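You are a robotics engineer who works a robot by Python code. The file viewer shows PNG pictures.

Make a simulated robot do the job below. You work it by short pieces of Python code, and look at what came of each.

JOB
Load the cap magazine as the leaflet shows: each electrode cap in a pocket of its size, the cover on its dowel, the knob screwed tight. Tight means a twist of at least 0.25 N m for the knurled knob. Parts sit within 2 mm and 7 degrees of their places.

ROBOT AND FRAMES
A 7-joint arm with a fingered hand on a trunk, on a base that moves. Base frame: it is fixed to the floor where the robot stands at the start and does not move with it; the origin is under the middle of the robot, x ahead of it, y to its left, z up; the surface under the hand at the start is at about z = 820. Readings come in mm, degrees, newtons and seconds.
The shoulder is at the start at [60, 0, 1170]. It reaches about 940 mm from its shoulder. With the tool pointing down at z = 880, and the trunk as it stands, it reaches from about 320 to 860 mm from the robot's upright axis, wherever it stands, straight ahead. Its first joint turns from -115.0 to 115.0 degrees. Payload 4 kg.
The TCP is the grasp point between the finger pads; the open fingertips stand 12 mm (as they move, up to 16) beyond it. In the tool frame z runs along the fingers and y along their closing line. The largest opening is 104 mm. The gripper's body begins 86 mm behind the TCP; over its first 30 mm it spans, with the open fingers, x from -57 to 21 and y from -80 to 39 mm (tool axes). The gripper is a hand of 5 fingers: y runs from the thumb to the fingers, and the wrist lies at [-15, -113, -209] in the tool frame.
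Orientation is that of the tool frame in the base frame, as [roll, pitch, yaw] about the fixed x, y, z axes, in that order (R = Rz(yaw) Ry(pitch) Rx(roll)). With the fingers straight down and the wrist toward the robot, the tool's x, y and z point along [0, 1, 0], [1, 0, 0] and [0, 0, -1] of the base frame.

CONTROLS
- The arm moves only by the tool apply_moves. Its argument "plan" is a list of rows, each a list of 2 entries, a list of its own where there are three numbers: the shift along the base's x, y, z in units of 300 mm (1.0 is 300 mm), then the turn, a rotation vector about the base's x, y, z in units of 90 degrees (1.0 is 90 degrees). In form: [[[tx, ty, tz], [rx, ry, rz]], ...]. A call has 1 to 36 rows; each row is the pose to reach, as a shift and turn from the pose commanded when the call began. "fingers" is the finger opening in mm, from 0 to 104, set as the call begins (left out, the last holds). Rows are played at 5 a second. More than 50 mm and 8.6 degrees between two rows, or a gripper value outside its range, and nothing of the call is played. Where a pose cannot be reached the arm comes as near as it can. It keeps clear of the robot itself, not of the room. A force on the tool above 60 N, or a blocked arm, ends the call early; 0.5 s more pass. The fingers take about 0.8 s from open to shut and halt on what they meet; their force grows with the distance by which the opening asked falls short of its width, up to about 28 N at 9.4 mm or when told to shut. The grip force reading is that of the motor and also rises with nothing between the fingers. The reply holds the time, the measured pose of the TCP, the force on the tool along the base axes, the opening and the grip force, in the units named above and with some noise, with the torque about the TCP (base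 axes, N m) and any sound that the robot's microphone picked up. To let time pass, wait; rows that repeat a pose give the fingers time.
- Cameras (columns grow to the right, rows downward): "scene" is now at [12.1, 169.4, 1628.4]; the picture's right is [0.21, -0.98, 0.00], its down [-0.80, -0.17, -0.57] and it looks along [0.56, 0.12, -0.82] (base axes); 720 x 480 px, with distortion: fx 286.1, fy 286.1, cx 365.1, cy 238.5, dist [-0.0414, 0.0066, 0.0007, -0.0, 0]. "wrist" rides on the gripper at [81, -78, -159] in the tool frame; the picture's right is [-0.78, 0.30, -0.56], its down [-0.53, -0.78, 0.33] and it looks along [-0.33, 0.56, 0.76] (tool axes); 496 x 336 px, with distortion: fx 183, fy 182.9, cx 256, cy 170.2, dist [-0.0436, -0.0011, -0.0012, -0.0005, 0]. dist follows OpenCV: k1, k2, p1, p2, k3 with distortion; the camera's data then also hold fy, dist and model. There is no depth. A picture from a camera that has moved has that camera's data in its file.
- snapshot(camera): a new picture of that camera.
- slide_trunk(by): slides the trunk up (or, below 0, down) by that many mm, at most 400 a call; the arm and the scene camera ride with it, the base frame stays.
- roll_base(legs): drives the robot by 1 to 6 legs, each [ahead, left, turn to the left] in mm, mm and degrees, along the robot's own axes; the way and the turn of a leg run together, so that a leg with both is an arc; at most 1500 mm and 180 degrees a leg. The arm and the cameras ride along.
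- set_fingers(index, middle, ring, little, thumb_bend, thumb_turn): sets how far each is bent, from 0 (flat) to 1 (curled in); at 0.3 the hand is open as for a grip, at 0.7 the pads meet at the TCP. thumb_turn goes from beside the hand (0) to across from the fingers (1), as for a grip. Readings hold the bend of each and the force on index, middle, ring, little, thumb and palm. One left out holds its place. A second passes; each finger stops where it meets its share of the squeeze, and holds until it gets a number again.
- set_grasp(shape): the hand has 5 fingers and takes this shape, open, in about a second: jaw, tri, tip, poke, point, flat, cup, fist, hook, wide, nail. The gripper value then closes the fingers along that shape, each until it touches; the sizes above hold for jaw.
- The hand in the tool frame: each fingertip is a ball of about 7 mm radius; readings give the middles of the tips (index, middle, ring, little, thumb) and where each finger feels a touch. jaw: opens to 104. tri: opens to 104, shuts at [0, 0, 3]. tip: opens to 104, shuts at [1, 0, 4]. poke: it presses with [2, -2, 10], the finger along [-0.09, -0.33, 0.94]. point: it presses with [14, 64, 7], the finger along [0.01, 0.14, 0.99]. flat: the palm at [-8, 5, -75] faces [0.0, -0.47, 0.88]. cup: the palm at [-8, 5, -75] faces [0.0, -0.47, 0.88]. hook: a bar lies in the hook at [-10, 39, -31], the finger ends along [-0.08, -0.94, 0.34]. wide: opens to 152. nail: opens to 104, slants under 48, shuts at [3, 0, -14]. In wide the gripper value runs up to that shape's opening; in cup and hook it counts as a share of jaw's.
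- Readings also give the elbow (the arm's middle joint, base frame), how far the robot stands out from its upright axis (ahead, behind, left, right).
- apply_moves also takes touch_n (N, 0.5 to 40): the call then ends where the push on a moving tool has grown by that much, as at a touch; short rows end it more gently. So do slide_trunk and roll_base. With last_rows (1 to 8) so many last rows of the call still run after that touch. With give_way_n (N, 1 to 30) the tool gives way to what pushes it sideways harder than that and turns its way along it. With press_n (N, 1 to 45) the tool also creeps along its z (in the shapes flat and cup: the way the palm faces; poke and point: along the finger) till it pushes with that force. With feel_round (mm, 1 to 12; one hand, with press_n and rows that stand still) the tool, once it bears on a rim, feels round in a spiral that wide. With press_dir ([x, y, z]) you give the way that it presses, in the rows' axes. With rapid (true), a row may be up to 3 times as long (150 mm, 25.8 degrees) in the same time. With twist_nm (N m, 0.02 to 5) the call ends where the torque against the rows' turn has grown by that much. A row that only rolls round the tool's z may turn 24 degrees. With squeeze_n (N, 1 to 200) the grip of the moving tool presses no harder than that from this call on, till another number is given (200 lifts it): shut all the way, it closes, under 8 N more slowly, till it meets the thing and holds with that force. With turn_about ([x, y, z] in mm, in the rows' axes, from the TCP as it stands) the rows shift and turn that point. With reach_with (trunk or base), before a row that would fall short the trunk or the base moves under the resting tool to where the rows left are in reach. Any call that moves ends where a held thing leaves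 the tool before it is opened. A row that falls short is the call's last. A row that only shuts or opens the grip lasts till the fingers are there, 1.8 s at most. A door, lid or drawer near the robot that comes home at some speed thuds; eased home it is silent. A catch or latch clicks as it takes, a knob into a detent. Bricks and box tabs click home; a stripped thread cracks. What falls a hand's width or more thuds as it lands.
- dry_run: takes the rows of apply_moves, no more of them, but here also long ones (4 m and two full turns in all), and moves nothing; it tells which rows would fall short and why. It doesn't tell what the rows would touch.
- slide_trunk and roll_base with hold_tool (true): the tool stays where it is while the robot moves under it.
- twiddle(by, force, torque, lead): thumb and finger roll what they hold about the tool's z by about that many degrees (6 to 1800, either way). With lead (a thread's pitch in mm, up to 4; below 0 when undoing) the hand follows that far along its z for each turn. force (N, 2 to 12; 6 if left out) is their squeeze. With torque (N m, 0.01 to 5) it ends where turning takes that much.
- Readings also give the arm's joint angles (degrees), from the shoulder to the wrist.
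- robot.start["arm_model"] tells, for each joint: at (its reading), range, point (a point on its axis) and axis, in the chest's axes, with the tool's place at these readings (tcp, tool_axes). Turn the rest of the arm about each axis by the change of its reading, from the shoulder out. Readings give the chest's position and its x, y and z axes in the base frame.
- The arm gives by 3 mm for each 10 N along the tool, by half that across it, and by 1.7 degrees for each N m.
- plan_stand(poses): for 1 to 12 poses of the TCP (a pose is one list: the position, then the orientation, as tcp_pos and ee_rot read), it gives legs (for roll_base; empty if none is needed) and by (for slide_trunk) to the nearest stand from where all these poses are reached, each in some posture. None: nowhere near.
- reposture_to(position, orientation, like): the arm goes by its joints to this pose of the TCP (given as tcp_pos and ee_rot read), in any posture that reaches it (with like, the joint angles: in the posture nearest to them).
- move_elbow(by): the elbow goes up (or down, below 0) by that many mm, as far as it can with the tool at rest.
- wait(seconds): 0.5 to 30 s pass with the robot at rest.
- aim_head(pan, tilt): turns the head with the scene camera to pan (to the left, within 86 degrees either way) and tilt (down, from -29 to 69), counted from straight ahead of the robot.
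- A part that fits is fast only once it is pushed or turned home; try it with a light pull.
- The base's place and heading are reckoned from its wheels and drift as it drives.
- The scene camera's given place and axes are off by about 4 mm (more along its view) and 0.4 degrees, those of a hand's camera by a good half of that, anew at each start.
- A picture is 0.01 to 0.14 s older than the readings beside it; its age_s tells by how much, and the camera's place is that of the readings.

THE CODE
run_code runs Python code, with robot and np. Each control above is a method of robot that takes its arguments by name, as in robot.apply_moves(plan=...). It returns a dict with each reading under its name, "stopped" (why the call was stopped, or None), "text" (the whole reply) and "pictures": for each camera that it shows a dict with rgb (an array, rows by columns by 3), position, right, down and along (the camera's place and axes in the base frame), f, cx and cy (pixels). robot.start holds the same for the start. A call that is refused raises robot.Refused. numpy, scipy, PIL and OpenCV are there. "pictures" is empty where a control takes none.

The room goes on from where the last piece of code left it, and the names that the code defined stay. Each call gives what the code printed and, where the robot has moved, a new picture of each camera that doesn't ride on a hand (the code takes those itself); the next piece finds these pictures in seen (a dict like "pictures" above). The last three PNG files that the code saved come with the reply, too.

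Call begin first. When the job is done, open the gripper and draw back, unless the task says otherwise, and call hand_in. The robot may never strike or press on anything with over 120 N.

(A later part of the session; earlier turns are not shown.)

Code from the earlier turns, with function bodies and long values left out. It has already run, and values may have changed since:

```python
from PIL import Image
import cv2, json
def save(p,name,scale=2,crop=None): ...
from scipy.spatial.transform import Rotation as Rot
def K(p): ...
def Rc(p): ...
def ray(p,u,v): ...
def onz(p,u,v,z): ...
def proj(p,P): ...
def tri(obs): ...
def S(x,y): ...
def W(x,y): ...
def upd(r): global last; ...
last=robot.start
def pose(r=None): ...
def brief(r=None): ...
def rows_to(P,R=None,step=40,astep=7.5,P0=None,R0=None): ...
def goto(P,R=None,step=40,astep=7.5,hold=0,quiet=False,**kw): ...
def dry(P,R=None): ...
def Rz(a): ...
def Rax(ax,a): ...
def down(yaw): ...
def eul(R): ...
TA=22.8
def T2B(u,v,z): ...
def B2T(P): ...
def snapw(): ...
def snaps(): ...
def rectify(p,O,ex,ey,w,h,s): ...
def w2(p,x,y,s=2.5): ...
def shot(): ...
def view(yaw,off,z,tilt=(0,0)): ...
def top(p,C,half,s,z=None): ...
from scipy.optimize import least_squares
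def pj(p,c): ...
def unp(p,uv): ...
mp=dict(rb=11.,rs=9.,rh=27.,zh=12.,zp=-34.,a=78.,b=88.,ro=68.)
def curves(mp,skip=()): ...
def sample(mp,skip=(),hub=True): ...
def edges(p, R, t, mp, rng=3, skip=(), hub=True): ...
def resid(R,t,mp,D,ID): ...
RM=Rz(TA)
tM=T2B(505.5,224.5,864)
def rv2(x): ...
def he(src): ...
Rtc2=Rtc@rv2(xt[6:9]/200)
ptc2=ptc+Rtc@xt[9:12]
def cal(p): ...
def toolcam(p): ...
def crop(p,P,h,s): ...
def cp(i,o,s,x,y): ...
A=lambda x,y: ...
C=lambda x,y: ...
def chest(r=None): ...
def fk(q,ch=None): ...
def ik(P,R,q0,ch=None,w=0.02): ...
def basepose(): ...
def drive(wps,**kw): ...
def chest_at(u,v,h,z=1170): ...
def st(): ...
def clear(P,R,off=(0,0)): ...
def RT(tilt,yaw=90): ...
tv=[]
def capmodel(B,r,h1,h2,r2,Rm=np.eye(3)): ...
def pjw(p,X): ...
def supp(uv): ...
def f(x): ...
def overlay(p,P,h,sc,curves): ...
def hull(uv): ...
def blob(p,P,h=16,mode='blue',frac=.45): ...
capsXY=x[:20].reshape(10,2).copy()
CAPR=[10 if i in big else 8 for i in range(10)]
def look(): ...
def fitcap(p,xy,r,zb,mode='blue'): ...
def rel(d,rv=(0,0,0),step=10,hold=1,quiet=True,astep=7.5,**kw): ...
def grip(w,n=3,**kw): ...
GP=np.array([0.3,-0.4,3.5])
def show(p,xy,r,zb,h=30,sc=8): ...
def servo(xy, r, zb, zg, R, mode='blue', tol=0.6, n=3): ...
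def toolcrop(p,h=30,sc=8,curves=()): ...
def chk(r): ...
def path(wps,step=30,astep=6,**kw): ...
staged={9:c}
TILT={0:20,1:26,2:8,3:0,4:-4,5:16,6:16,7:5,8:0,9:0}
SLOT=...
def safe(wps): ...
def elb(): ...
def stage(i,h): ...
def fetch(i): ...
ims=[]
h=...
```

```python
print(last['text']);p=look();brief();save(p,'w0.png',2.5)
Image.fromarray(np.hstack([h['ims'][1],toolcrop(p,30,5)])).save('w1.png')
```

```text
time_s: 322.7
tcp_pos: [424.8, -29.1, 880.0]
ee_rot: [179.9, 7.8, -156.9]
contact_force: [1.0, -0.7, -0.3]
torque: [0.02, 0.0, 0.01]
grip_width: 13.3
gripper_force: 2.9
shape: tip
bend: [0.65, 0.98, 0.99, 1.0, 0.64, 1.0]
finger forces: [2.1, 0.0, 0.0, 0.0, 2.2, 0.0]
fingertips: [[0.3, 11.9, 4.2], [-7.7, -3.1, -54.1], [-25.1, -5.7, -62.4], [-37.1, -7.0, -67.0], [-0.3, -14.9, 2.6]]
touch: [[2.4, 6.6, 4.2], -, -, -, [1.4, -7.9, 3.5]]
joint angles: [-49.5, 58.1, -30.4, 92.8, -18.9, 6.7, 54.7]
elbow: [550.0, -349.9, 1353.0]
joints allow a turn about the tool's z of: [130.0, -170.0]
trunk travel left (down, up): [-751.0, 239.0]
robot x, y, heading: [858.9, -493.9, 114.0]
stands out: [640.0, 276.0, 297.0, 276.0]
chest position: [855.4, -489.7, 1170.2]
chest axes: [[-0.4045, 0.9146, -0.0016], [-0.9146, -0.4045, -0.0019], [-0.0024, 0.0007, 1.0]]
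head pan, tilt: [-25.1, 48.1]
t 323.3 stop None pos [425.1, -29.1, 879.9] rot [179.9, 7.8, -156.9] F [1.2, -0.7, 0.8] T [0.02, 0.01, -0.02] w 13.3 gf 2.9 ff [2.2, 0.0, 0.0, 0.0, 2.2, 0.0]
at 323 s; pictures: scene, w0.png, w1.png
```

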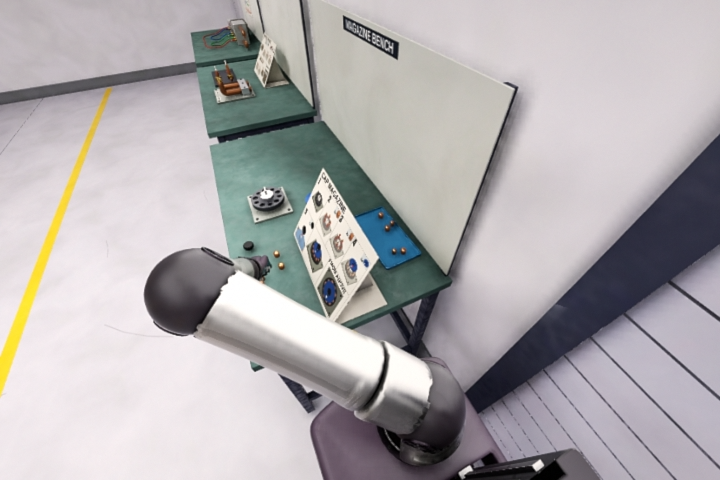

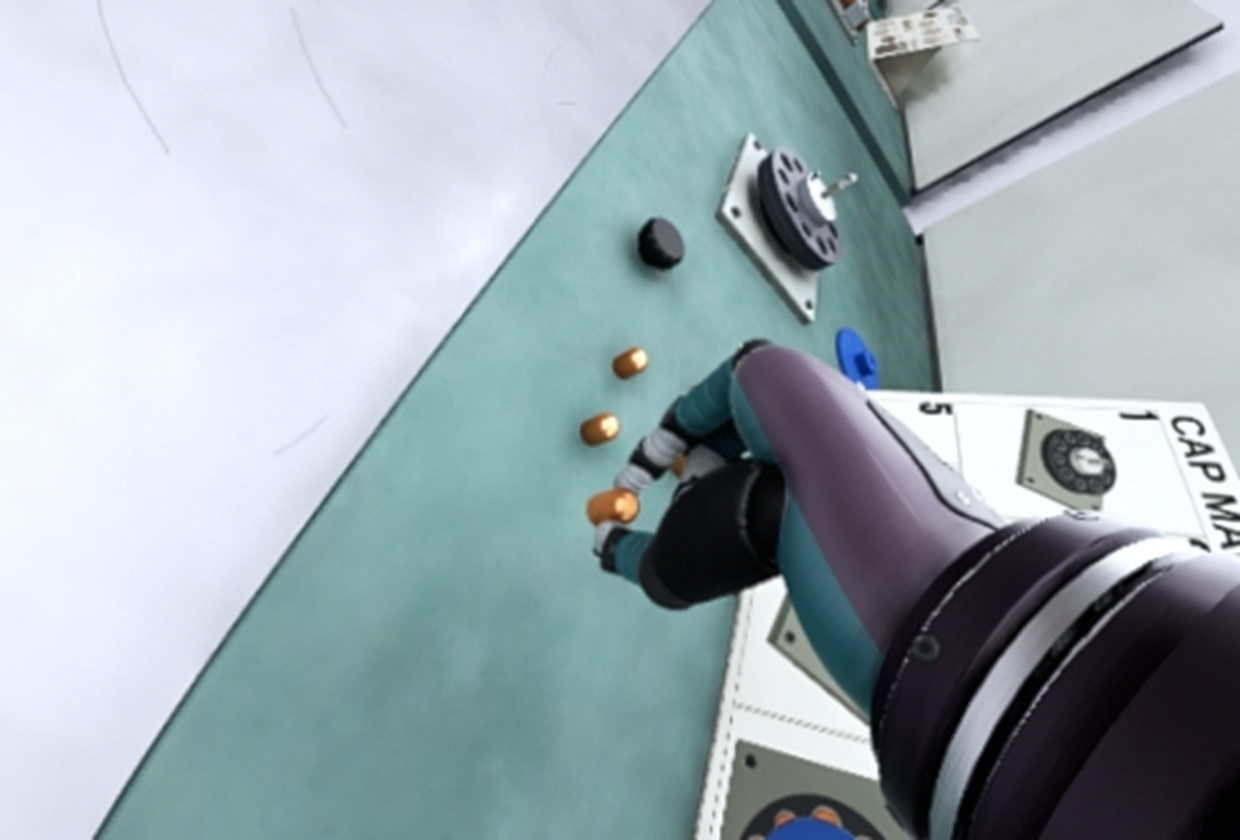

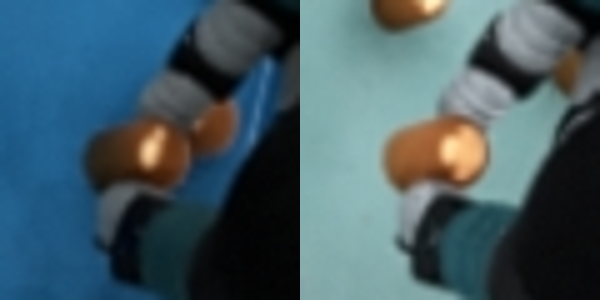

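```python
def putdown(i,h):
    R=RT(TILT[i]);r=CAPR[i];su,sv=SLOT[i]
    path([(T2B(su,sv,h['zg']+4),R)],step=8)
    for k in range(3):
        z0=pose()[0][2];rr=rel([0,0,h['zg']-10-z0],step=1,touch_n=1.5,hold=0);z=pose()[0][2]
        if z<h['zg']-2.3: break
    print('  put',z-h['zg']);assert rr['stopped']
    grip(2*r+6,n=3);grip(2*r+17,n=2);g=pose()[0]+R@GP;rel([0,0,32],step=8);p8=look()
    c,e=fitcap(p8,g[:2],r,819,'green');print('  staged',i,B2T(np.r_[c,0]),e);staged[i]=c
    return np.hstack(h['ims']+[show(p8,c,r,819,30,5)])
def stage(i,h):
    R=RT(TILT[i]);r=CAPR[i];P=B2T(pose()[0]);ul=825+TILT[i]*2.6;su,sv=SLOT[i]
    path(safe([(T2B(P[0],P[1],890),R),(T2B(ul,(P[1]+min(P[1],-200))/2,960),R),(T2B(ul,-200,1150),R)]),step=25);print('  ff',last['finger forces'][0],end='')
    path(safe([(T2B(450,-200,1150),R)]),step=25);print('  ff',last['finger forces'][0],end='')
    path(safe([(T2B(su,sv,880),R)]),step=25);print('  ff',last['finger forces'][0]);assert last['finger forces'][0]>1
    return putdown(i,h)
ims=[putdown(2,h)]
GP=np.array([-0.2,-0.4,3.5])
for i in(7,6):
    h=fetch(i);ims.append(stage(i,h))
Image.fromarray(np.vstack(ims)).save('w.png')
```

```text
t 327.6 stop stopped in row 11: the force on the tool changed by as much as was asked; the commanded pose now lies on the row's line, as far along as the tool got pos [423.4, -26.9, 835.7] rot [179.9, 8.0, -157.3] F [0.2, 0.1, 0.5] T [0.03, 0.0, 0.03] w 14.2 gf 3.1 ff [2.2, 0.1, 0.0, 0.0, 2.2, 0.0]
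  put -3.599999999999909
  staged 2 [ 376.8  -189.74    0.  ] 0.14452351717807232
TCP(t) [ 842.1  -216.76  862.1 ] q [51.7, 57.9, 26.0, 95.6, 25.0, -2.7, -69.6] elbow [ 827.61 -537.94 1355.7 ] chestz 1169.9
  servo [-0.74  1.16 -0.41] fit 0.08 cap moved [0.89 1.63] rv [ 0.06  0.17 -0.25]
  servo [-0.67 -0.4   1.56] fit 0.18 cap moved [0.61 1.12] rv [ 0.08  0.19 -0.24]
  at grip [ 1.84  0.05 -1.26] 0.2702466365112457
  grip 12.5 [[2.1, 5.5, 3.6], None, None, None, [-0.5, -11.5, 3.0]] 840.9
  ff 5.3  ff 5.2  ff 4.9
t 364.4 stop stopped in row 11: the force on the tool changed by as much as was asked; the commanded pose now lies on the row's line, as far along as the tool got pos [447.2, -77.8, 838.7] rot [-179.9, 5.0, -157.2] F [-0.4, -0.1, 0.3] T [0.02, -0.01, -0.01] w 11.2 gf 5.6 ff [5.1, 0.0, 0.1, 0.1, 5.0, 0.0]
t 365.6 stop stopped in row 3: the force on the tool changed by as much as was asked; the commanded pose now lies on the row's line, as far along as the tool got pos [445.7, -76.8, 836.1] rot [-179.9, 5.0, -157.2] F [-0.2, -1.1, 1.4] T [-0.03, 0.02, -0.01] w 11.2 gf 5.9 ff [5.0, 0.0, 0.1, 0.0, 5.1, 0.0]
  put -4.7999999999999545
  staged 7 [ 381.4  -246.21    0.  ] 0.1369025627249485
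TCP(t) [ 872.14 -227.87  863.1 ] q [44.4, 54.8, 15.7, 98.5, 5.0, -10.7, -49.5] elbow [ 796.74 -519.76 1375.4 ] chestz 1169.4
  servo [ 0.69  1.28 -2.1 ] fit 0.13 cap moved [0.97 1.1 ] rv [ 0.07  0.14 -0.47]
  servo [-0.21 -0.7   0.78] fit 0.07 cap moved [1.43 1.21] rv [ 0.07  0.14 -0.5 ]
  at grip [ 0.14  0.11 -0.67] 0.16010032669900198
  grip 13.4 [[1.1, 8.2, 4.7], None, None, None, [-0.1, -10.8, 3.2]] 840.5
  ff 5.9  ff 5.3  ff 5.5
t 402.7 stop stopped in row 10: the force on the tool changed by as much as was asked; the commanded pose now lies on the row's line, as far along as the tool got pos [526.2, -93.5, 837.8] rot [-179.9, 15.6, -157.4] F [0.5, 0.4, 0.4] T [0.01, 0.01, -0.03] w 15.6 gf 6.1 ff [5.7, 0.0, 0.0, 0.0, 5.8, 0.0]
  put -2.7000000000000455
  staged 6 [ 449.35 -290.42    0.  ] 0.22153963475695093
at 407 s; pictures: scene, w.png
```

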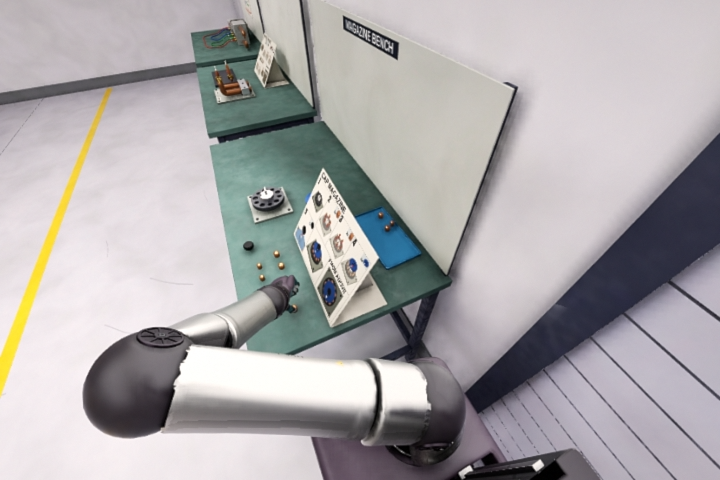

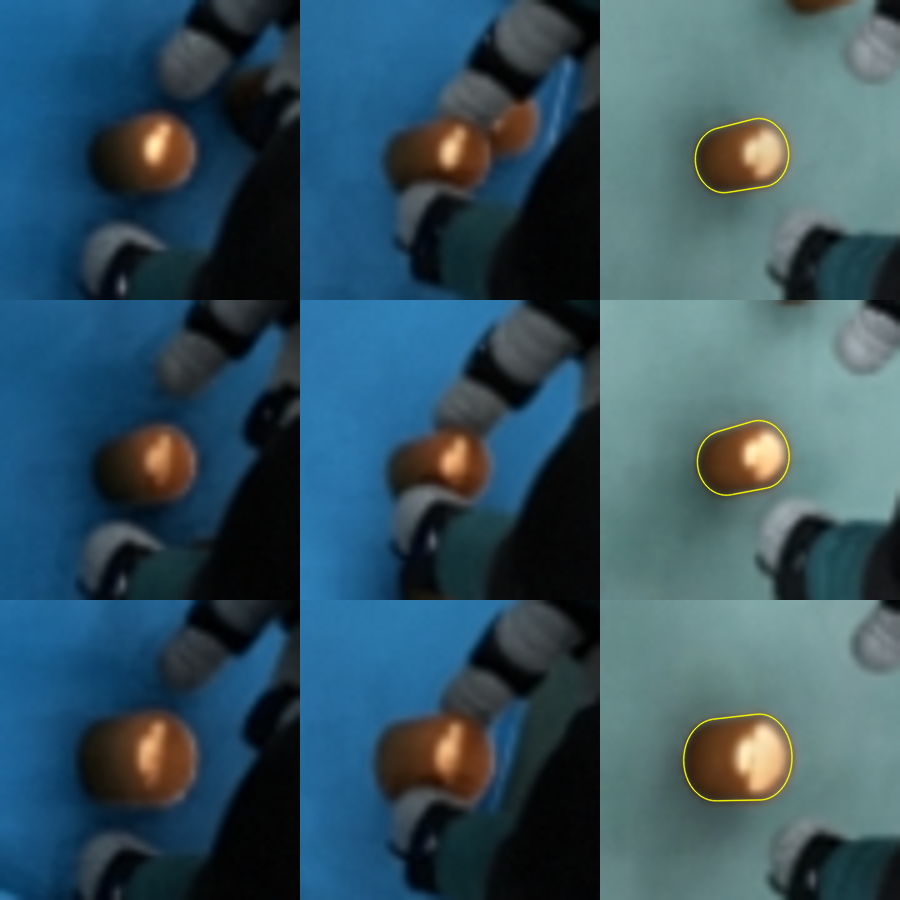

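```python
ims=[]
for i in(0,5):
    h=fetch(i);ims.append(stage(i,h))
Image.fromarray(np.vstack(ims)).save('w.png');st()
print([clear(np.r_[capsXY[1],837]-RT(t)@GP,RT(t)) for t in(20,26,30,34)])
```

```text
TCP(t) [879.07 -25.33 862.2 ] q [22.6, 74.4, 1.5, 50.3, -13.4, 14.1, -16.9] elbow [ 723.46 -408.68 1263.2 ] chestz 1169.9
  servo [ 1.33 -0.97 -0.13] fit 0.13 cap moved [ 0.33 -0.23] rv [ 0.    0.11 -0.38]
  servo [-0.95 -0.4   0.35] fit 0.16 cap moved [ 1.32 -0.89] rv [-0.05  0.15 -0.28]
  at grip [ 0.04  0.71 -0.24] 0.2518653907953876
  grip 13.8 [[1.0, 7.8, 4.3], None, None, None, [0.7, -12.0, 3.8]] 840.8
  ff 6.4  ff 6.4  ff 5.5
t 440.5 stop stopped in row 11: the force on the tool changed by as much as was asked; the commanded pose now lies on the row's line, as far along as the tool got pos [481.3, 16.8, 837.6] rot [-180.0, 20.0, -157.2] F [0.6, -0.1, 0.8] T [0.02, 0.02, 0.01] w 12.5 gf 5.0 ff [5.6, 0.0, 0.1, 0.0, 5.8, 0.0]
  put -3.199999999999932
  staged 0 [ 450.32 -171.66    0.  ] 0.2005404913583817
TCP(t) [ 872.51 -179.    863.5 ] q [31.6, 57.0, 3.9, 89.4, -22.1, -6.5, -11.8] elbow [ 748.2  -471.37 1359.9 ] chestz 1170.1
Traceback (most recent call last):
  File "code39", line 4, in <module>
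    h=fetch(i);ims.append(stage(i,h))
  File "code35", line 10, in fetch
    p1,c,d=servo(xy,r,822.4,858,R,tol=1.2,n=2)
           ~~~~~^^^^^^^^^^^^^^^^^^^^^^^^^^^^^^
  File "code29", line 25, in servo
    d=np.r_[c-g[:2],zg-g[2]];rv=Rot.from_matrix(R@p['Rt'].T).as_rotvec(degrees=True)
            ~^~~~~~
TypeError: unsupported operand type(s) for -: 'NoneType' and 'float'
at 455 s; pictures: scene
```

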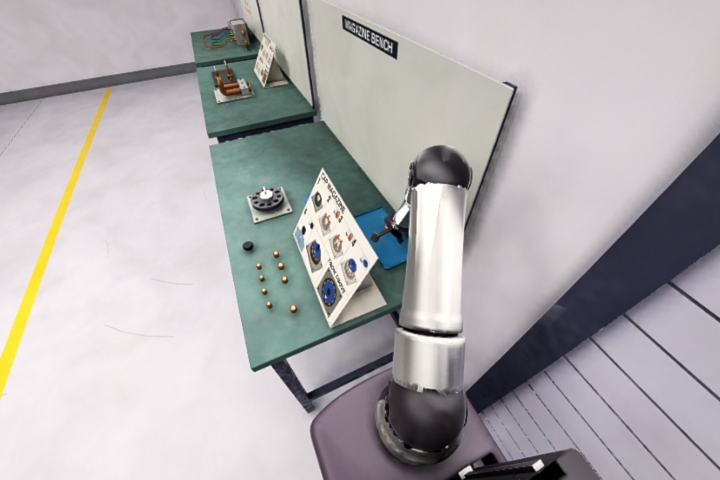

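```python
print(last['text']);p=look();save(p,'w0.png',2.5)
Image.fromarray(np.vstack([ims[0]])).save('w.png');Image.fromarray(show(p,capsXY[5],10,822.4)).save('w1.png')
```

```text
time_s: 455.1
tcp_pos: [873.7, 173.2, 863.4]
ee_rot: [180.0, 16.3, -157.5]
contact_force: [-0.8, -0.3, 0.0]
mean force: [-0.39, 0.12, -0.13]
torque: [0.0, 0.0, 0.01]
grip_width: 35.4
gripper_force: 0.1
shape: tip
bend: [0.55, 0.93, 0.95, 0.96, 0.56, 1.0]
finger forces: [0.0, 0.0, 0.1, 0.1, 0.0, 0.1]
fingertips: [[0.8, 25.0, 4.4], [-8.8, -2.6, -47.3], [-24.6, -6.6, -56.5], [-34.6, -8.9, -62.9], [-0.3, -27.1, 3.4]]
joint angles: [31.7, 57.0, 4.0, 89.4, -22.2, -6.4, -11.9]
elbow: [872.4, -144.6, 1359.9]
trunk travel left (down, up): [-750.0, 240.0]
robot x, y, heading: [858.9, -493.9, 114.0]
stands out: [651.0, 276.0, 276.0, 325.0]
chest position: [856.4, -488.2, 1170.1]
chest axes: [[-0.4045, 0.9145, -0.0017], [-0.9145, -0.4045, 0.0004], [-0.0004, 0.0017, 1.0]]
head pan, tilt: [-25.1, 48.1]
at 456 s; pictures: scene, w0.png, w.png, w1.png
```

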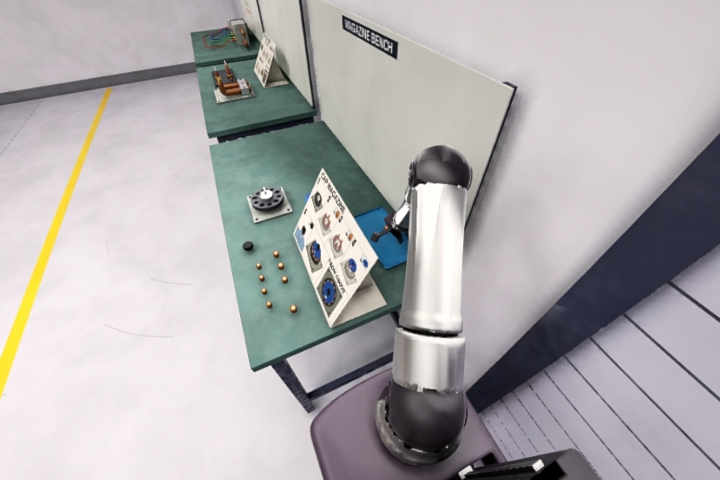

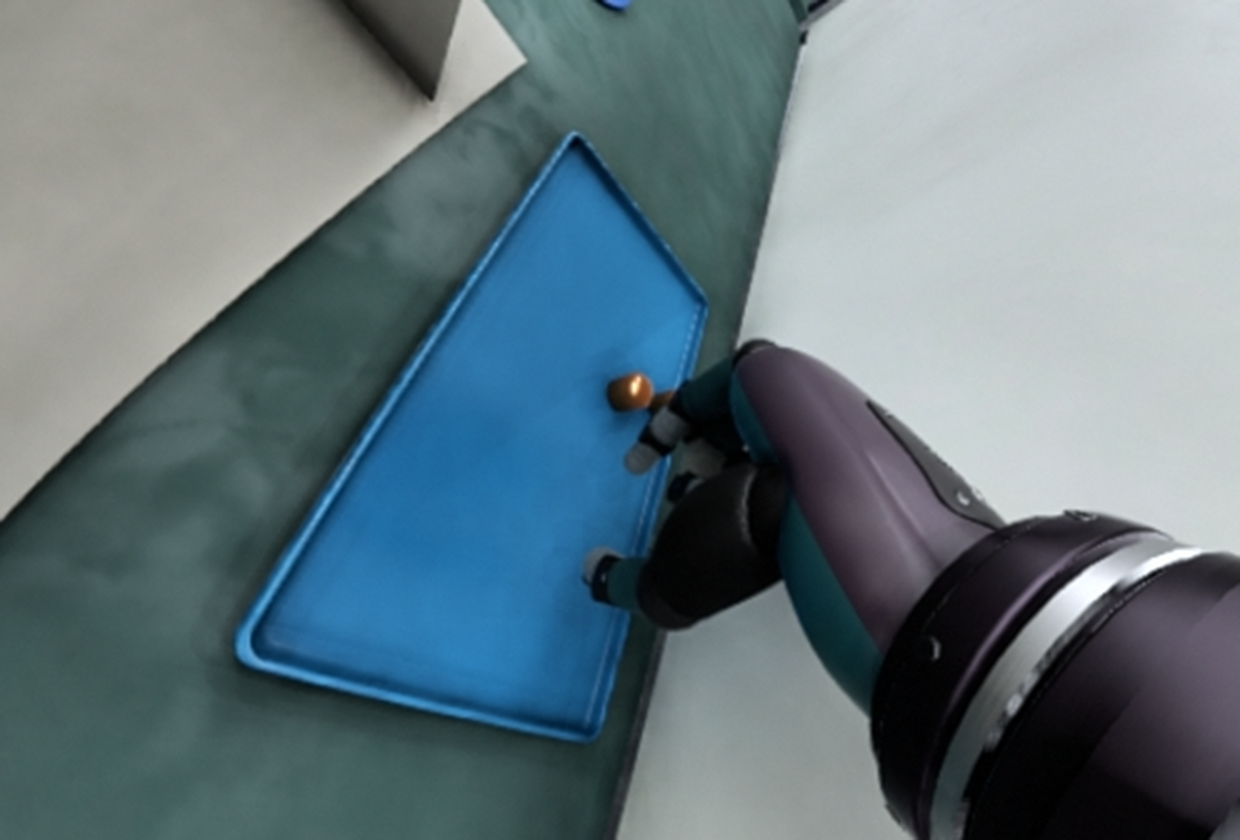

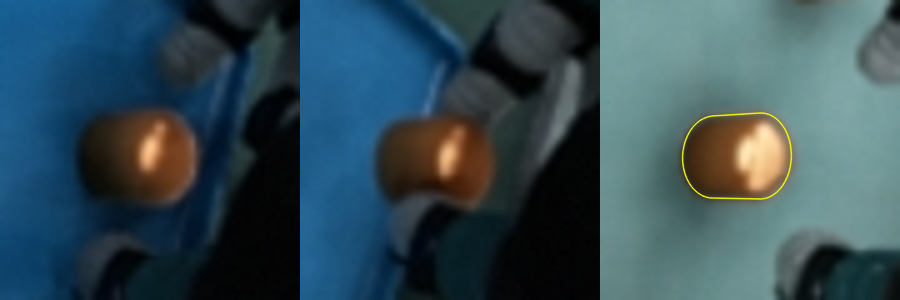

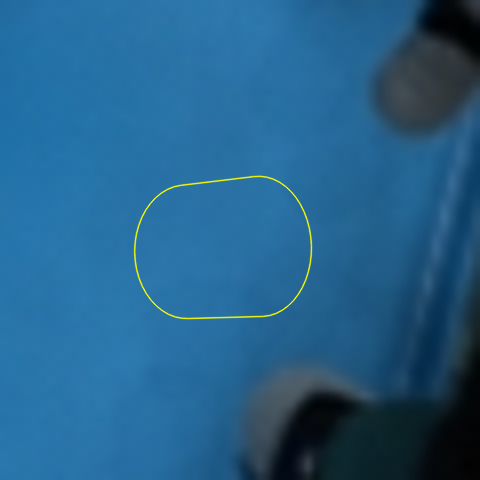

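```python
g=onz(*w2(p,630,392),834);print(B2T(g))
for j,q in enumerate(tv): print(j,[None if a is None else B2T(np.r_[a,0])[:2] for a in (fitcap(q,capsXY[5],10,822.4)[0],fitcap(q,g[:2],10,822.4)[0])])
path(safe([(T2B(878,-175,900),RT(16)),(T2B(885,-100,900),RT(20))]),step=15)
p=look();save(p,'w0.png',2.5)
for i,xy in((5,g[:2]),(1,capsXY[1])):
    c,e=fitcap(p,xy,CAPR[i],822.4);print(i,B2T(np.r_[c,0]),e);capsXY[i]=c
print([clear(np.r_[capsXY[1],837]-RT(t)@GP,RT(t)) for t in(20,26,30,34)])
```

```text
[ 872.   -103.92  834.  ]
0 [array([ 872.74, -176.92]), None]
1 [array([ 871.22, -177.82]), None]
2 [array([ 871.46, -178.31]), None]
3 [None, array([ 872.06, -102.19])]
4 [None, array([ 873.45, -102.18])]
5 [None, array([ 872.49, -102.78])]
5 [ 873.3  -102.14    0.  ] 0.14497841488014274
1 [903.45 -86.27   0.  ] 0.23251752864607056
[(10, 106), (17, 92), (21, 82), (25, 73)]
at 459 s; pictures: scene, w0.png
```

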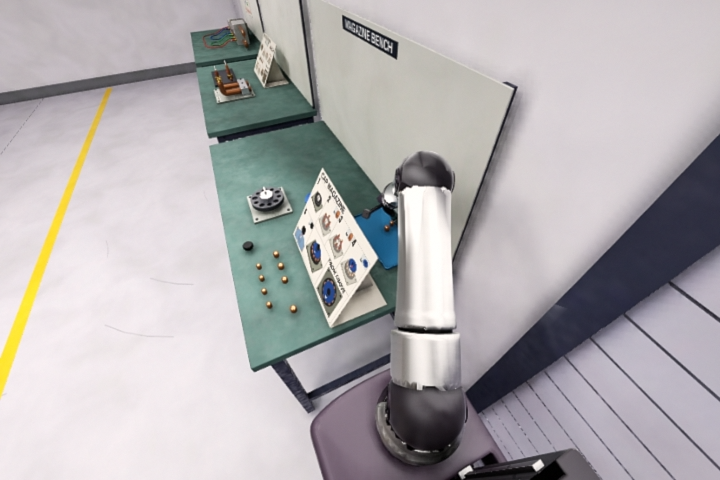

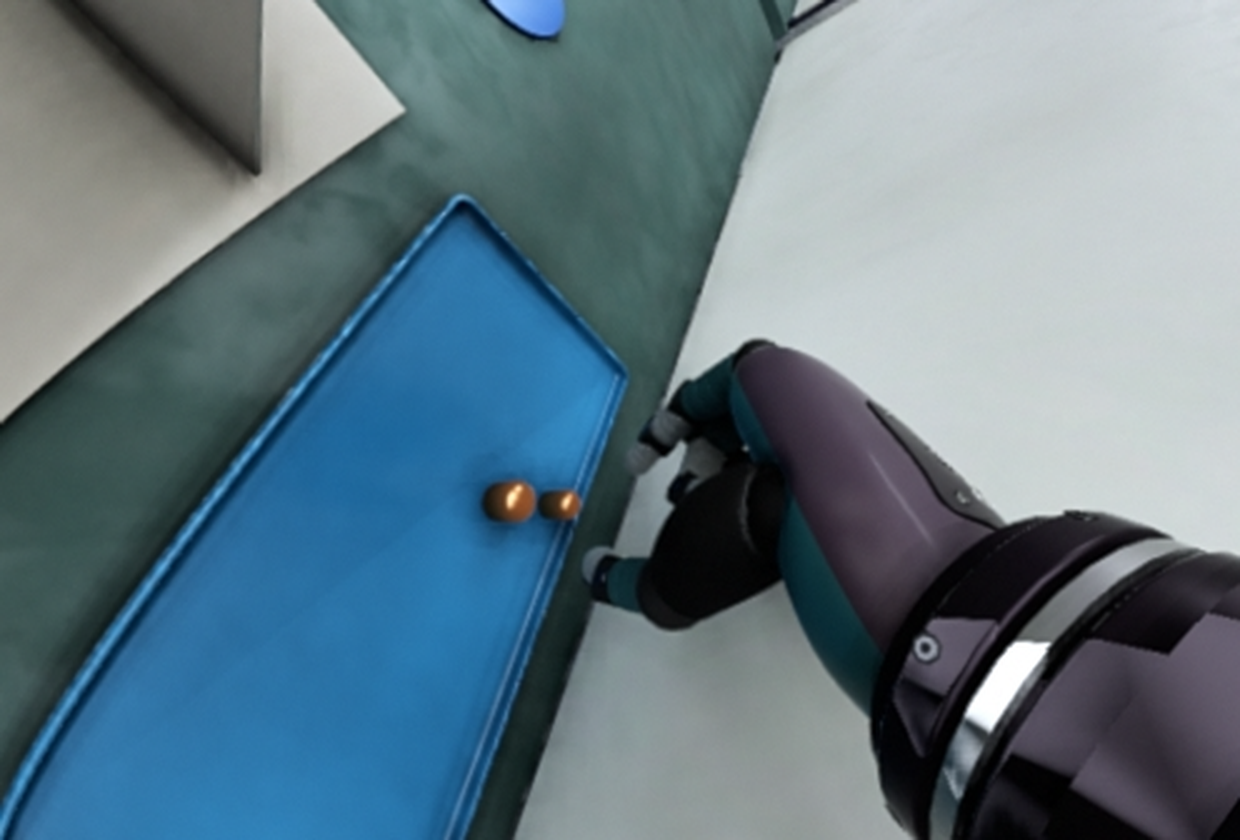

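```python
TILT[1]=30
ims=[]
for i in(5,1):
    h=fetch(i);ims.append(stage(i,h))
Image.fromarray(np.vstack(ims)).save('w.png');st()
```

```text
TCP(t) [ 871.05 -101.69  862.3 ] q [29.4, 64.4, 6.9, 72.2, -21.7, 4.0, -11.7] elbow [ 751.03 -447.61 1321.6 ] chestz 1170.1
  servo [ 0.56  0.37 -0.49] fit 0.35 cap moved [-0.46  0.21] rv [-0.07  0.11  0.05]
  at grip [ 0.14 -1.19  0.56] 0.28767205829990417
  grip 14.0 [[1.2, 7.4, 3.9], None, None, None, [-1.1, -12.1, 2.4]] 839.7
  ff 5.8  ff 6.3  ff 6.2
t 482.6 stop stopped in row 9: the force on the tool changed by as much as was asked; the commanded pose now lies on the row's line, as far along as the tool got pos [504.6, -36.9, 837.0] rot [-179.8, 16.1, -156.9] F [0.0, 0.2, 0.0] T [-0.01, 0.0, 0.0] w 13.1 gf 5.8 ff [6.1, 0.1, 0.0, 0.0, 5.9, 0.1]
  put -2.7000000000000455
  staged 5 [ 453.24 -231.59    0.  ] 0.22887370175214983
TCP(t) [901.24 -85.63 862.9 ] q [12.7, 68.7, -18.2, 69.1, -49.2, -1.8, 28.0] elbow [ 663.52 -405.73 1298.1 ] chestz 1169.0
  servo [ 1.96  0.08 -1.58] fit 0.22 cap moved [1.46 1.35] rv [-0.07 -0.16 -0.25]
  servo [-2.09 -0.25  0.84] fit 0.33 cap moved [1.01 0.44] rv [-0.08 -0.21 -0.14]
  at grip [ 0.06 -1.13  0.64] 0.22531328636908654
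  grip 10.1 [[0.4, 7.0, 3.8], None, None, None, [1.1, -9.4, 2.9]] 839.0
  ff 5.6  ff 3.3  ff 5.5
t 520.0 stop stopped in row 10: the force on the tool changed by as much as was asked; the commanded pose now lies on the row's line, as far along as the tool got pos [465.9, -129.6, 835.2] rot [179.8, 29.9, -157.1] F [-1.1, 0.8, 1.0] T [-0.01, 0.0, -0.01] w 10.9 gf 6.1 ff [5.7, 0.0, 0.0, 0.0, 5.8, 0.0]
  put -3.7999999999999545
  staged 1 [ 379.93 -299.59    0.  ] 0.20564938367351715
TCP(t) [ 380.51 -300.43  867.8 ] q [-27.6, 57.0, 20.8, 100.0, -89.7, 60.2, 103.1] elbow [ 458.4 -467.9 1362.2] chestz 1169.0
at 525 s; pictures: scene, w.png
```

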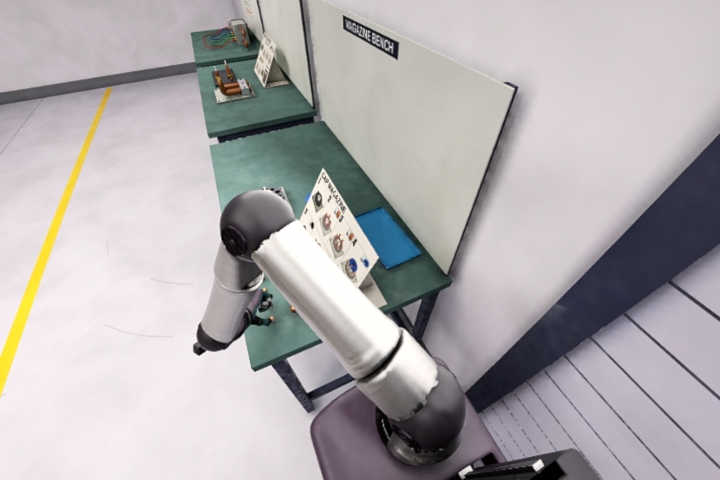

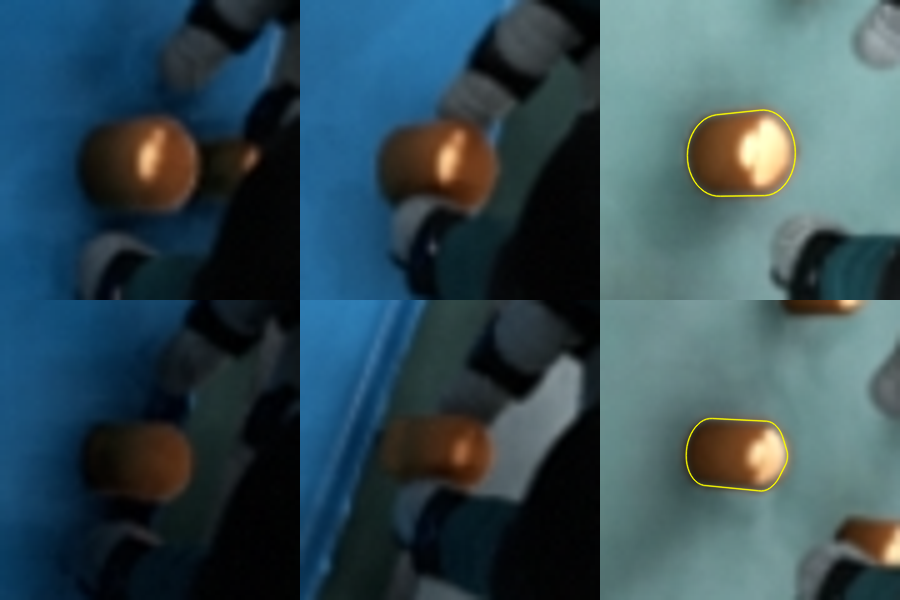

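```python
path([(T2B(380,-300,905),RT(30)),(T2B(400,-230,905),RT(45))],step=15);st()
plow=look();save(plow,'w0.png',2.5)
ims=[show(plow,staged[i],CAPR[i],819,18,9) for i in(2,7,1,0,5,6)]
Image.fromarray(np.vstack([np.hstack(ims[:3]),np.hstack(ims[3:])])).save('w1.png')
path([(T2B(420,-260,1050),RT(10)),(T2B(480,-300,1220),RT(0))]);st()
```

```text
TCP(t) [ 398.67 -229.09  905.8 ] q [-28.2, 61.2, 17.8, 84.4, -84.7, 70.2, 80.3] elbow [ 448.8  -456.92 1334.6 ] chestz 1169.3
TCP(t) [ 482.83 -300.37 1217.6 ] q [19.4, -2.5, 35.2, 107.1, -13.7, 39.9, 25.0] elbow [ 596.12 -740.25 1519.2 ] chestz 1168.4
at 531 s; pictures: scene, w0.png, w1.png
```

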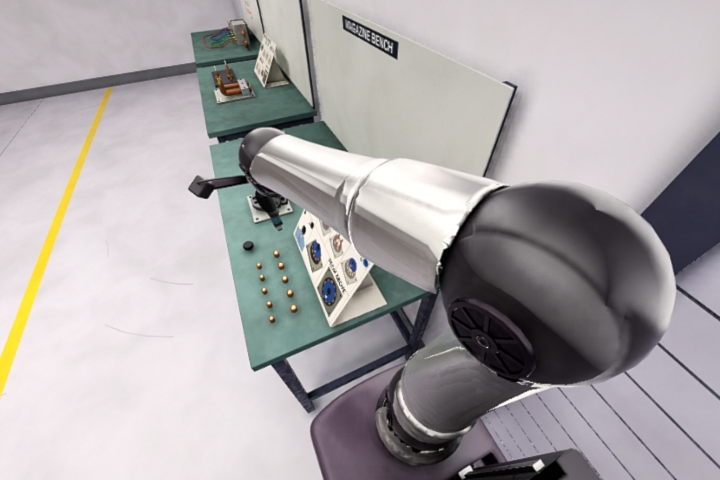

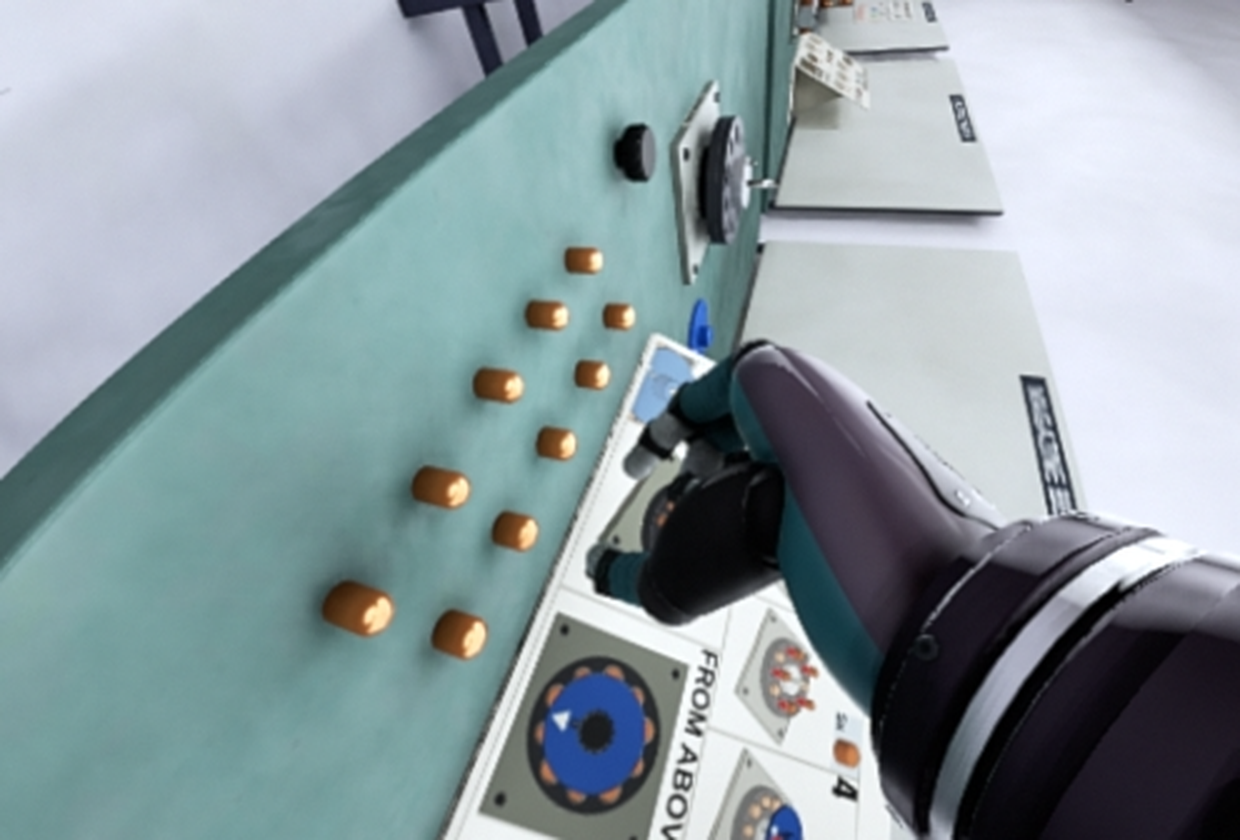

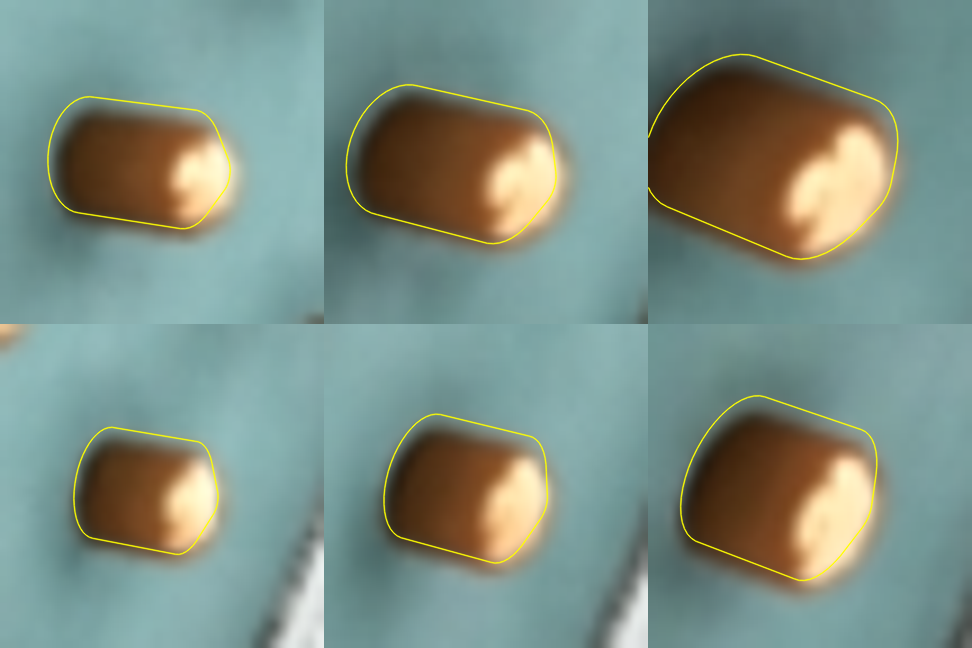

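```python
im,o=crop(plow,T2B(358,33,832),20,16);Image.fromarray(np.rot90(im)).save('w.png');print(o)
for (u,v,z) in[(-60,0,1170),(-150,0,1170),(-150,0,1020),(-200,30,1050),(-30,0,1400)]:
  ch=chest_at(u,v,0,z);out=[]
  for cu,cv_,cz,yaw in[(450,-50,836,0),(450,-290,836,0),(380,-80,836,0),(380,-300,836,0),(478,243,880,0),(478,243,880,-60),(478,243,880,60),(675,195,840,0),(358,33,840,0)]:
    q,e=ik(T2B(cu,cv_,cz),down(TA+yaw),[0,40,0,90,0,15,0],ch,w=np.array([.002,.002,.2,.002,.002,.002,.002]));out.append((int(q[4]),int(q[5]),int(e)))
  print(u,v,z,out)
```

```text
(234, 37)
-60 0 1170 [(-14, -25, 0), (95, 23, 0), (-20, -34, 0), (99, 27, 0), (77, -19, 0), (-44, 57, 0), (84, 24, 0), (-41, 16, 0), (4, -40, 0)]
-150 0 1170 [(-21, -13, 0), (75, 21, 0), (-23, -22, 0), (88, 23, 0), (-74, 16, 0), (-42, 62, 0), (60, 29, 0), (-16, 34, 0), (4, -26, 0)]
-150 0 1020 [(46, 6, 0), (47, 28, 0), (91, 8, 0), (56, 28, 0), (-38, 26, 0), (-38, 73, 0), (42, 38, 0), (-13, 42, 0), (31, -3, 0)]
-200 30 1050 [(43, 9, 0), (41, 31, 0), (84, 10, 0), (51, 29, 0), (-33, 23, 0), (-39, 71, 0), (42, 42, 0), (-9, 49, 15), (-14, -3, 0)]
-30 0 1400 [(-10, -42, 0), (-61, -28, 0), (-16, -51, 0), (-61, -33, 0), (43, -29, 0), (-51, 48, 0), (-56, -28, 0), (-71, 11, 0), (3, -59, 0)]
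at 531 s; pictures: w.png
```

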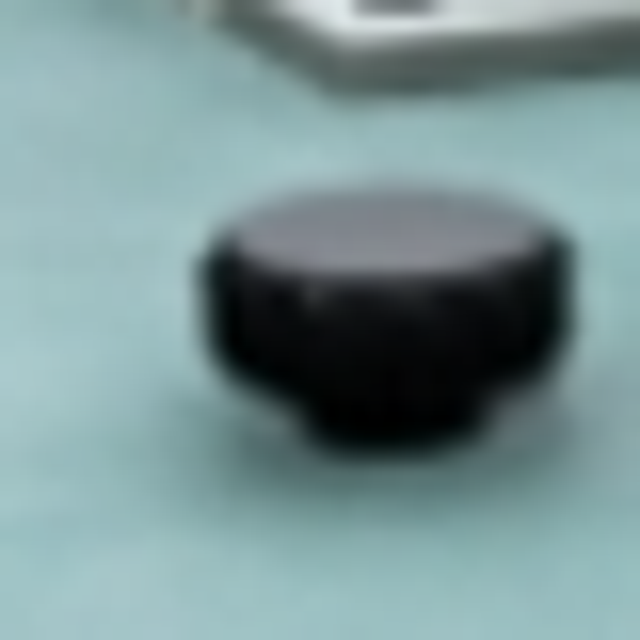

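```python
drive([(450,-810)]);drive([(-180,-810),(0,)]);drive([(-180,20)])
upd(robot.aim_head(pan=-5,tilt=45));st()
r=upd(robot.slide_trunk(by=-130));st();brief()
```

```text
None [ 449.3 -803.    91. ] 532.6
None [-176.1 -804.7    0. ] 539.9
None [-173.5   -1.5    1. ] 544.6
TCP(t) [ 307.98  115.91 1216.6 ] q [19.3, -2.5, 35.2, 107.2, -13.9, 39.8, 25.1] elbow [-132.22    6.22 1518.1 ] chestz 1168.6
TCP(t) [ 308.13  114.98 1088.9 ] q [19.5, -2.4, 35.4, 107.1, -14.0, 39.8, 25.2] elbow [-132.42    6.52 1385.8 ] chestz 1040.0
t 547.9 stop None pos [239.5, 225.4, 1088.9] rot [179.9, 0.0, 112.6] F [0.9, -1.3, -0.4] T [0.03, -0.03, -0.02] w 31.2 gf 0.1 ff [0.0, 0.0, 0.0, 0.1, 0.0, 0.0]
at 548 s; pictures: scene
```

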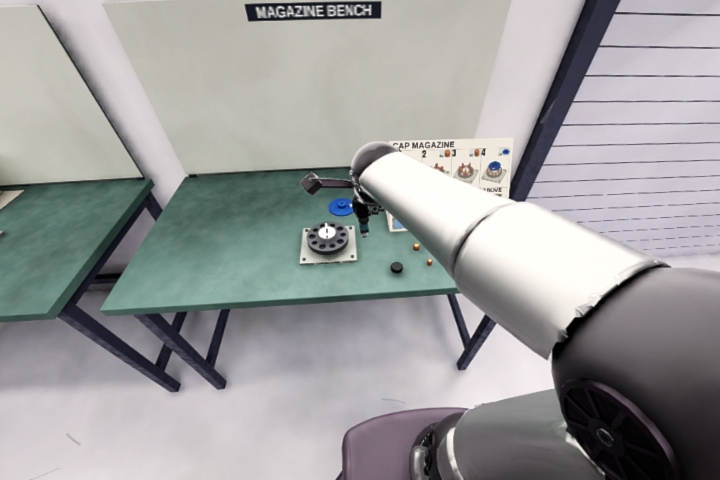

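```python
p=seen['scene'];g=onz(p,327.5,231,881);print(B2T(g),B2T(onz(p,396,266,840)),B2T(onz(p,341,203,845)))
gm=B2T(g)
path([(T2B(gm[0]+10,gm[1]-75,960),down(TA))]);st();pm=look()
Image.fromarray(top(pm,g,100,4,866)).save('w.png')
path([(T2B(430,-180,1000),down(TA))]);st();pc=look();save(pc,'w1.png',2.5)
```

```text
[514.17 216.85 881.  ] [388.12  11.81 840.  ] [701.89 172.99 845.  ]
TCP(t) [525.45 141.65 958.7 ] q [3.8, 41.7, 27.0, 74.9, -45.0, 36.3, 42.2] elbow [ 113.46  -13.96 1301.1 ] chestz 1039.2
TCP(t) [ 427.4  -180.64 1001.9 ] q [60.8, 34.6, 51.4, 88.4, -23.0, 33.7, -7.8] elbow [ -15.89 -171.98 1325.6 ] chestz 1039.8
at 555 s; pictures: scene, w.png, w1.png
```

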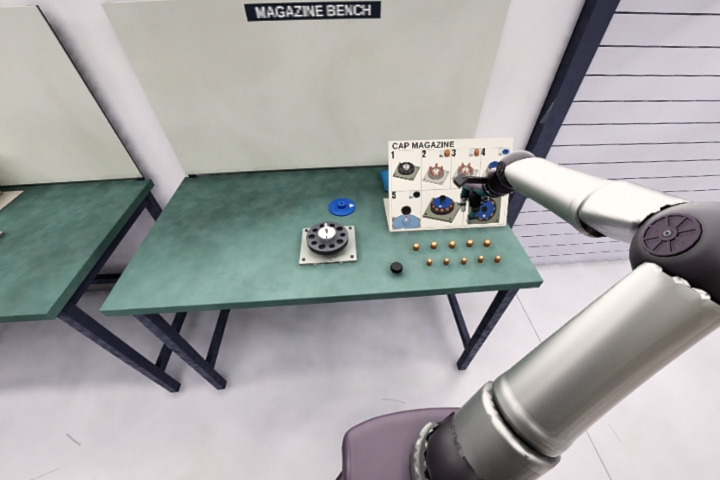

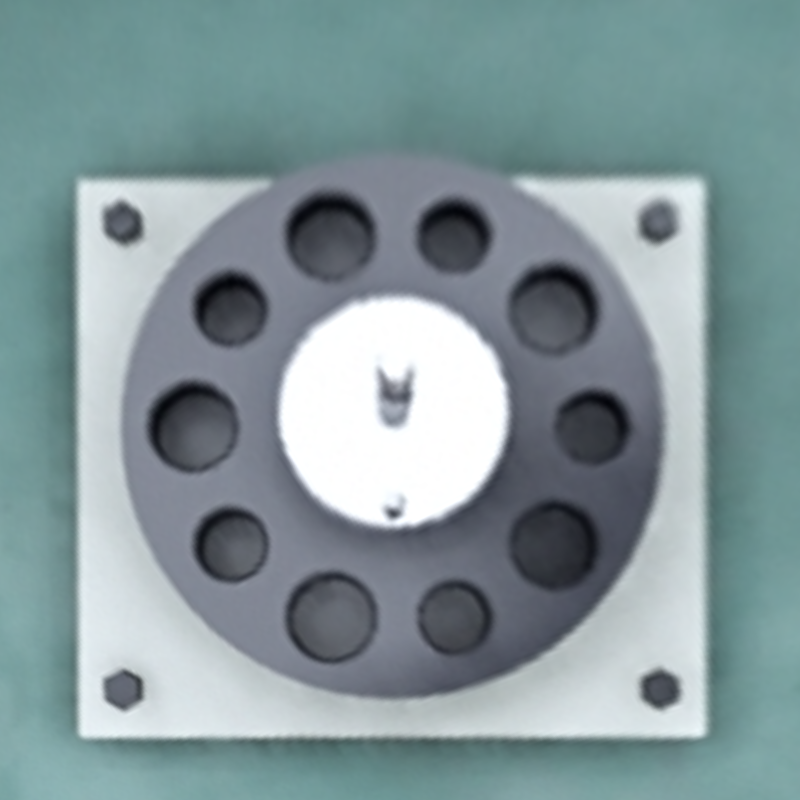

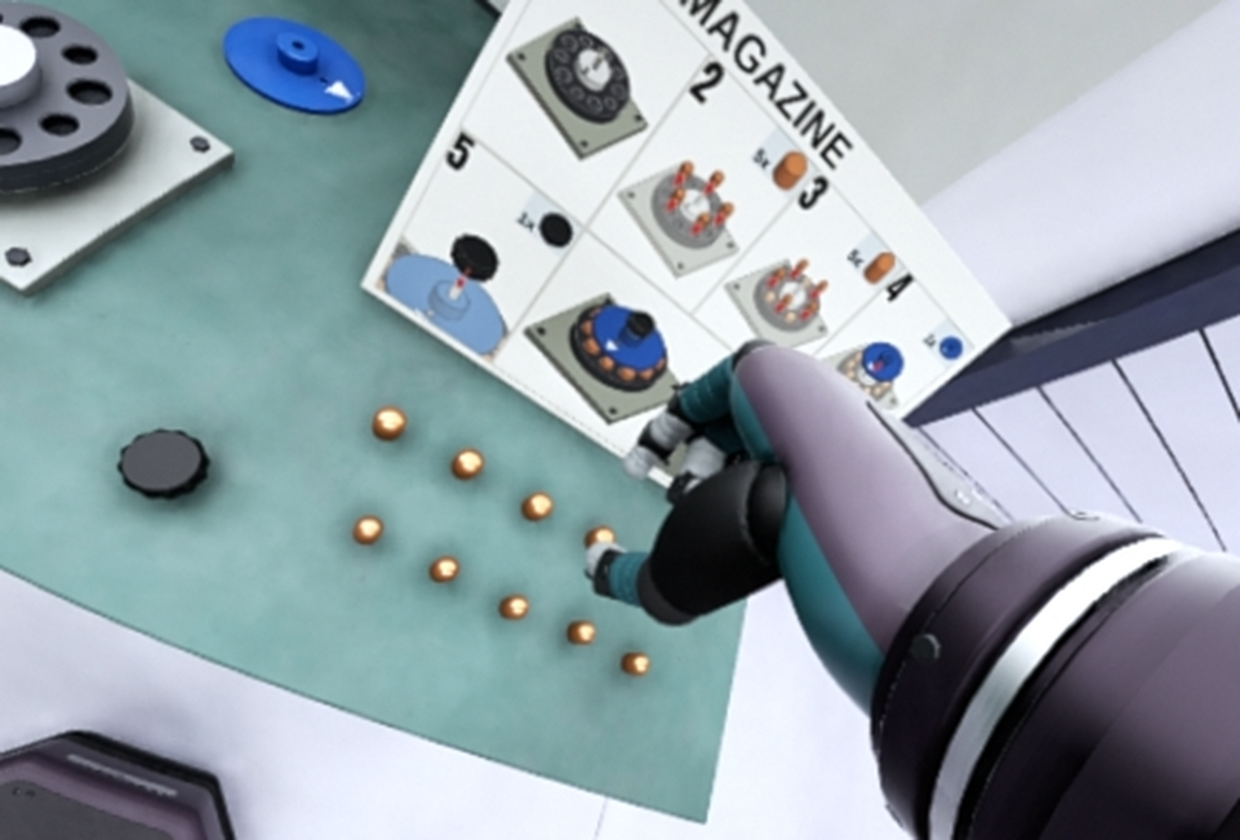

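```python
def handmask(p):
    # rough outline of the hand in the wrist picture
    m=np.zeros((336,496),'u1')
    poly=np.array([(760,330),(720,350),(670,385),(600,455),(580,500),(570,560),(580,610),(640,630),(690,645),(780,600),(860,840),(1240,840),(1240,520),(1000,490),(860,370)])/2.5
    cv2.fillPoly(m,[poly.astype('i4')],1);return m
HM=handmask(None)
def magfit(p,skip=(),mask=None,rngs=(5,3,1.5,1.5),wr=60,free=()):
    R0=RM.T@Rc(p);t0=RM.T@(p['position']-tM);R,t=R0,t0
    mask=HM if mask is None else mask
    for rng in rngs:
        D,ID,e=edges(p,R,t,mp,rng,skip);ok=mask[e[:,1].round().astype(int),e[:,0].round().astype(int)]==0;D,ID,e=D[ok],ID[ok],e[ok]
        def f(x):
            Rn=rv2(x[:3]/200)@R
            return np.r_[resid(Rn,t+x[3:],mp,D,ID),Rot.from_matrix(Rn@R0.T).as_rotvec()*wr]
        s=least_squares(f,np.zeros(6),loss='cauchy',f_scale=.35 if rng<3 else 1.);R=rv2(s.x[:3]/200)@R;t=t+s.x[3:]
    Rt=R@Rtc2.T;Pt=t-Rt@ptc2  # tool in the magazine frame
    Rw=Rc(p)@R.T
    return dict(R=R,t=t,Rt=Rt,Pt=Pt,err=np.median(abs(s.fun)),n=len(ID),Rw=Rw,tw=p['position']-Rw@t,e=e)
RM=Rz(TA);tM=np.array([g[0],g[1],866.])+T2B(-6.5,2,0)
m=magfit(pm);print(m['err'],m['n'],B2T(m['tw']),Rot.from_matrix(m['Rw']).as_euler('xyz',degrees=True))
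RM=Rz(Rot.from_matrix(m['Rw']).as_euler('xyz',degrees=True)[2]);tM=m['tw'].copy()
cuv={9:(389,423),3:(467,464),0:(537,506),8:(367,529),4:(444,569),2:(514,607),7:(581,632),1:(635,664)}
new={}
for i,uv in cuv.items():
    c,e=fitcap(pc,onz(*w2(pc,*uv),830)[:2],CAPR[i],819.5,'green');new[i]=c;print(i,B2T(np.r_[c,0]),B2T(np.r_[c-staged[i],0]),e)
A=np.array([staged[i] for i in new]);Bn=np.array([new[i] for i in new])
s=least_squares(lambda x:(A@Rz(x[0])[:2,:2].T+x[1:]-Bn).ravel(),[0,0,0]);print(s.x,s.fun.std())
stg={i:Rz(s.x[0])[:2,:2]@staged[i]+s.x[1:] for i in staged}
print('leaf BL',B2T(onz(*w2(pc,361,286),823)))
```

```text
0.126912767257096 394 [507.48 218.77 865.42] [-0.04  0.03 22.87]
9 [471.96 -69.38   0.  ] [ 24.82 -17.34   0.  ] 0.10870264206831592
3 [ 474.54 -129.3     0.  ] [ 24.4  -18.95   0.  ] 0.20386061380274612
0 [ 472.41 -191.34    0.  ] [ 22.08 -19.68   0.  ] 0.18352846681210622
8 [403.53 -97.87   0.  ] [ 24.14 -18.14   0.  ] 0.16879672778427945
4 [ 402.26 -152.07    0.  ] [ 23.85 -18.57   0.  ] 0.19144683070575752
2 [ 399.44 -207.87    0.  ] [ 22.65 -18.13   0.  ] 0.17338301390532251
7 [ 402.92 -264.33    0.  ] [ 21.52 -18.12   0.  ] 0.13129754135877647
1 [ 398.46 -318.44    0.  ] [ 18.53 -18.85   0.  ] 0.184639759404021
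[-1.17 28.03  0.65] 0.7553424055507024
leaf BL [555.61   5.77 823.  ]
at 555 s; pictures: none, as the robot has not moved
```

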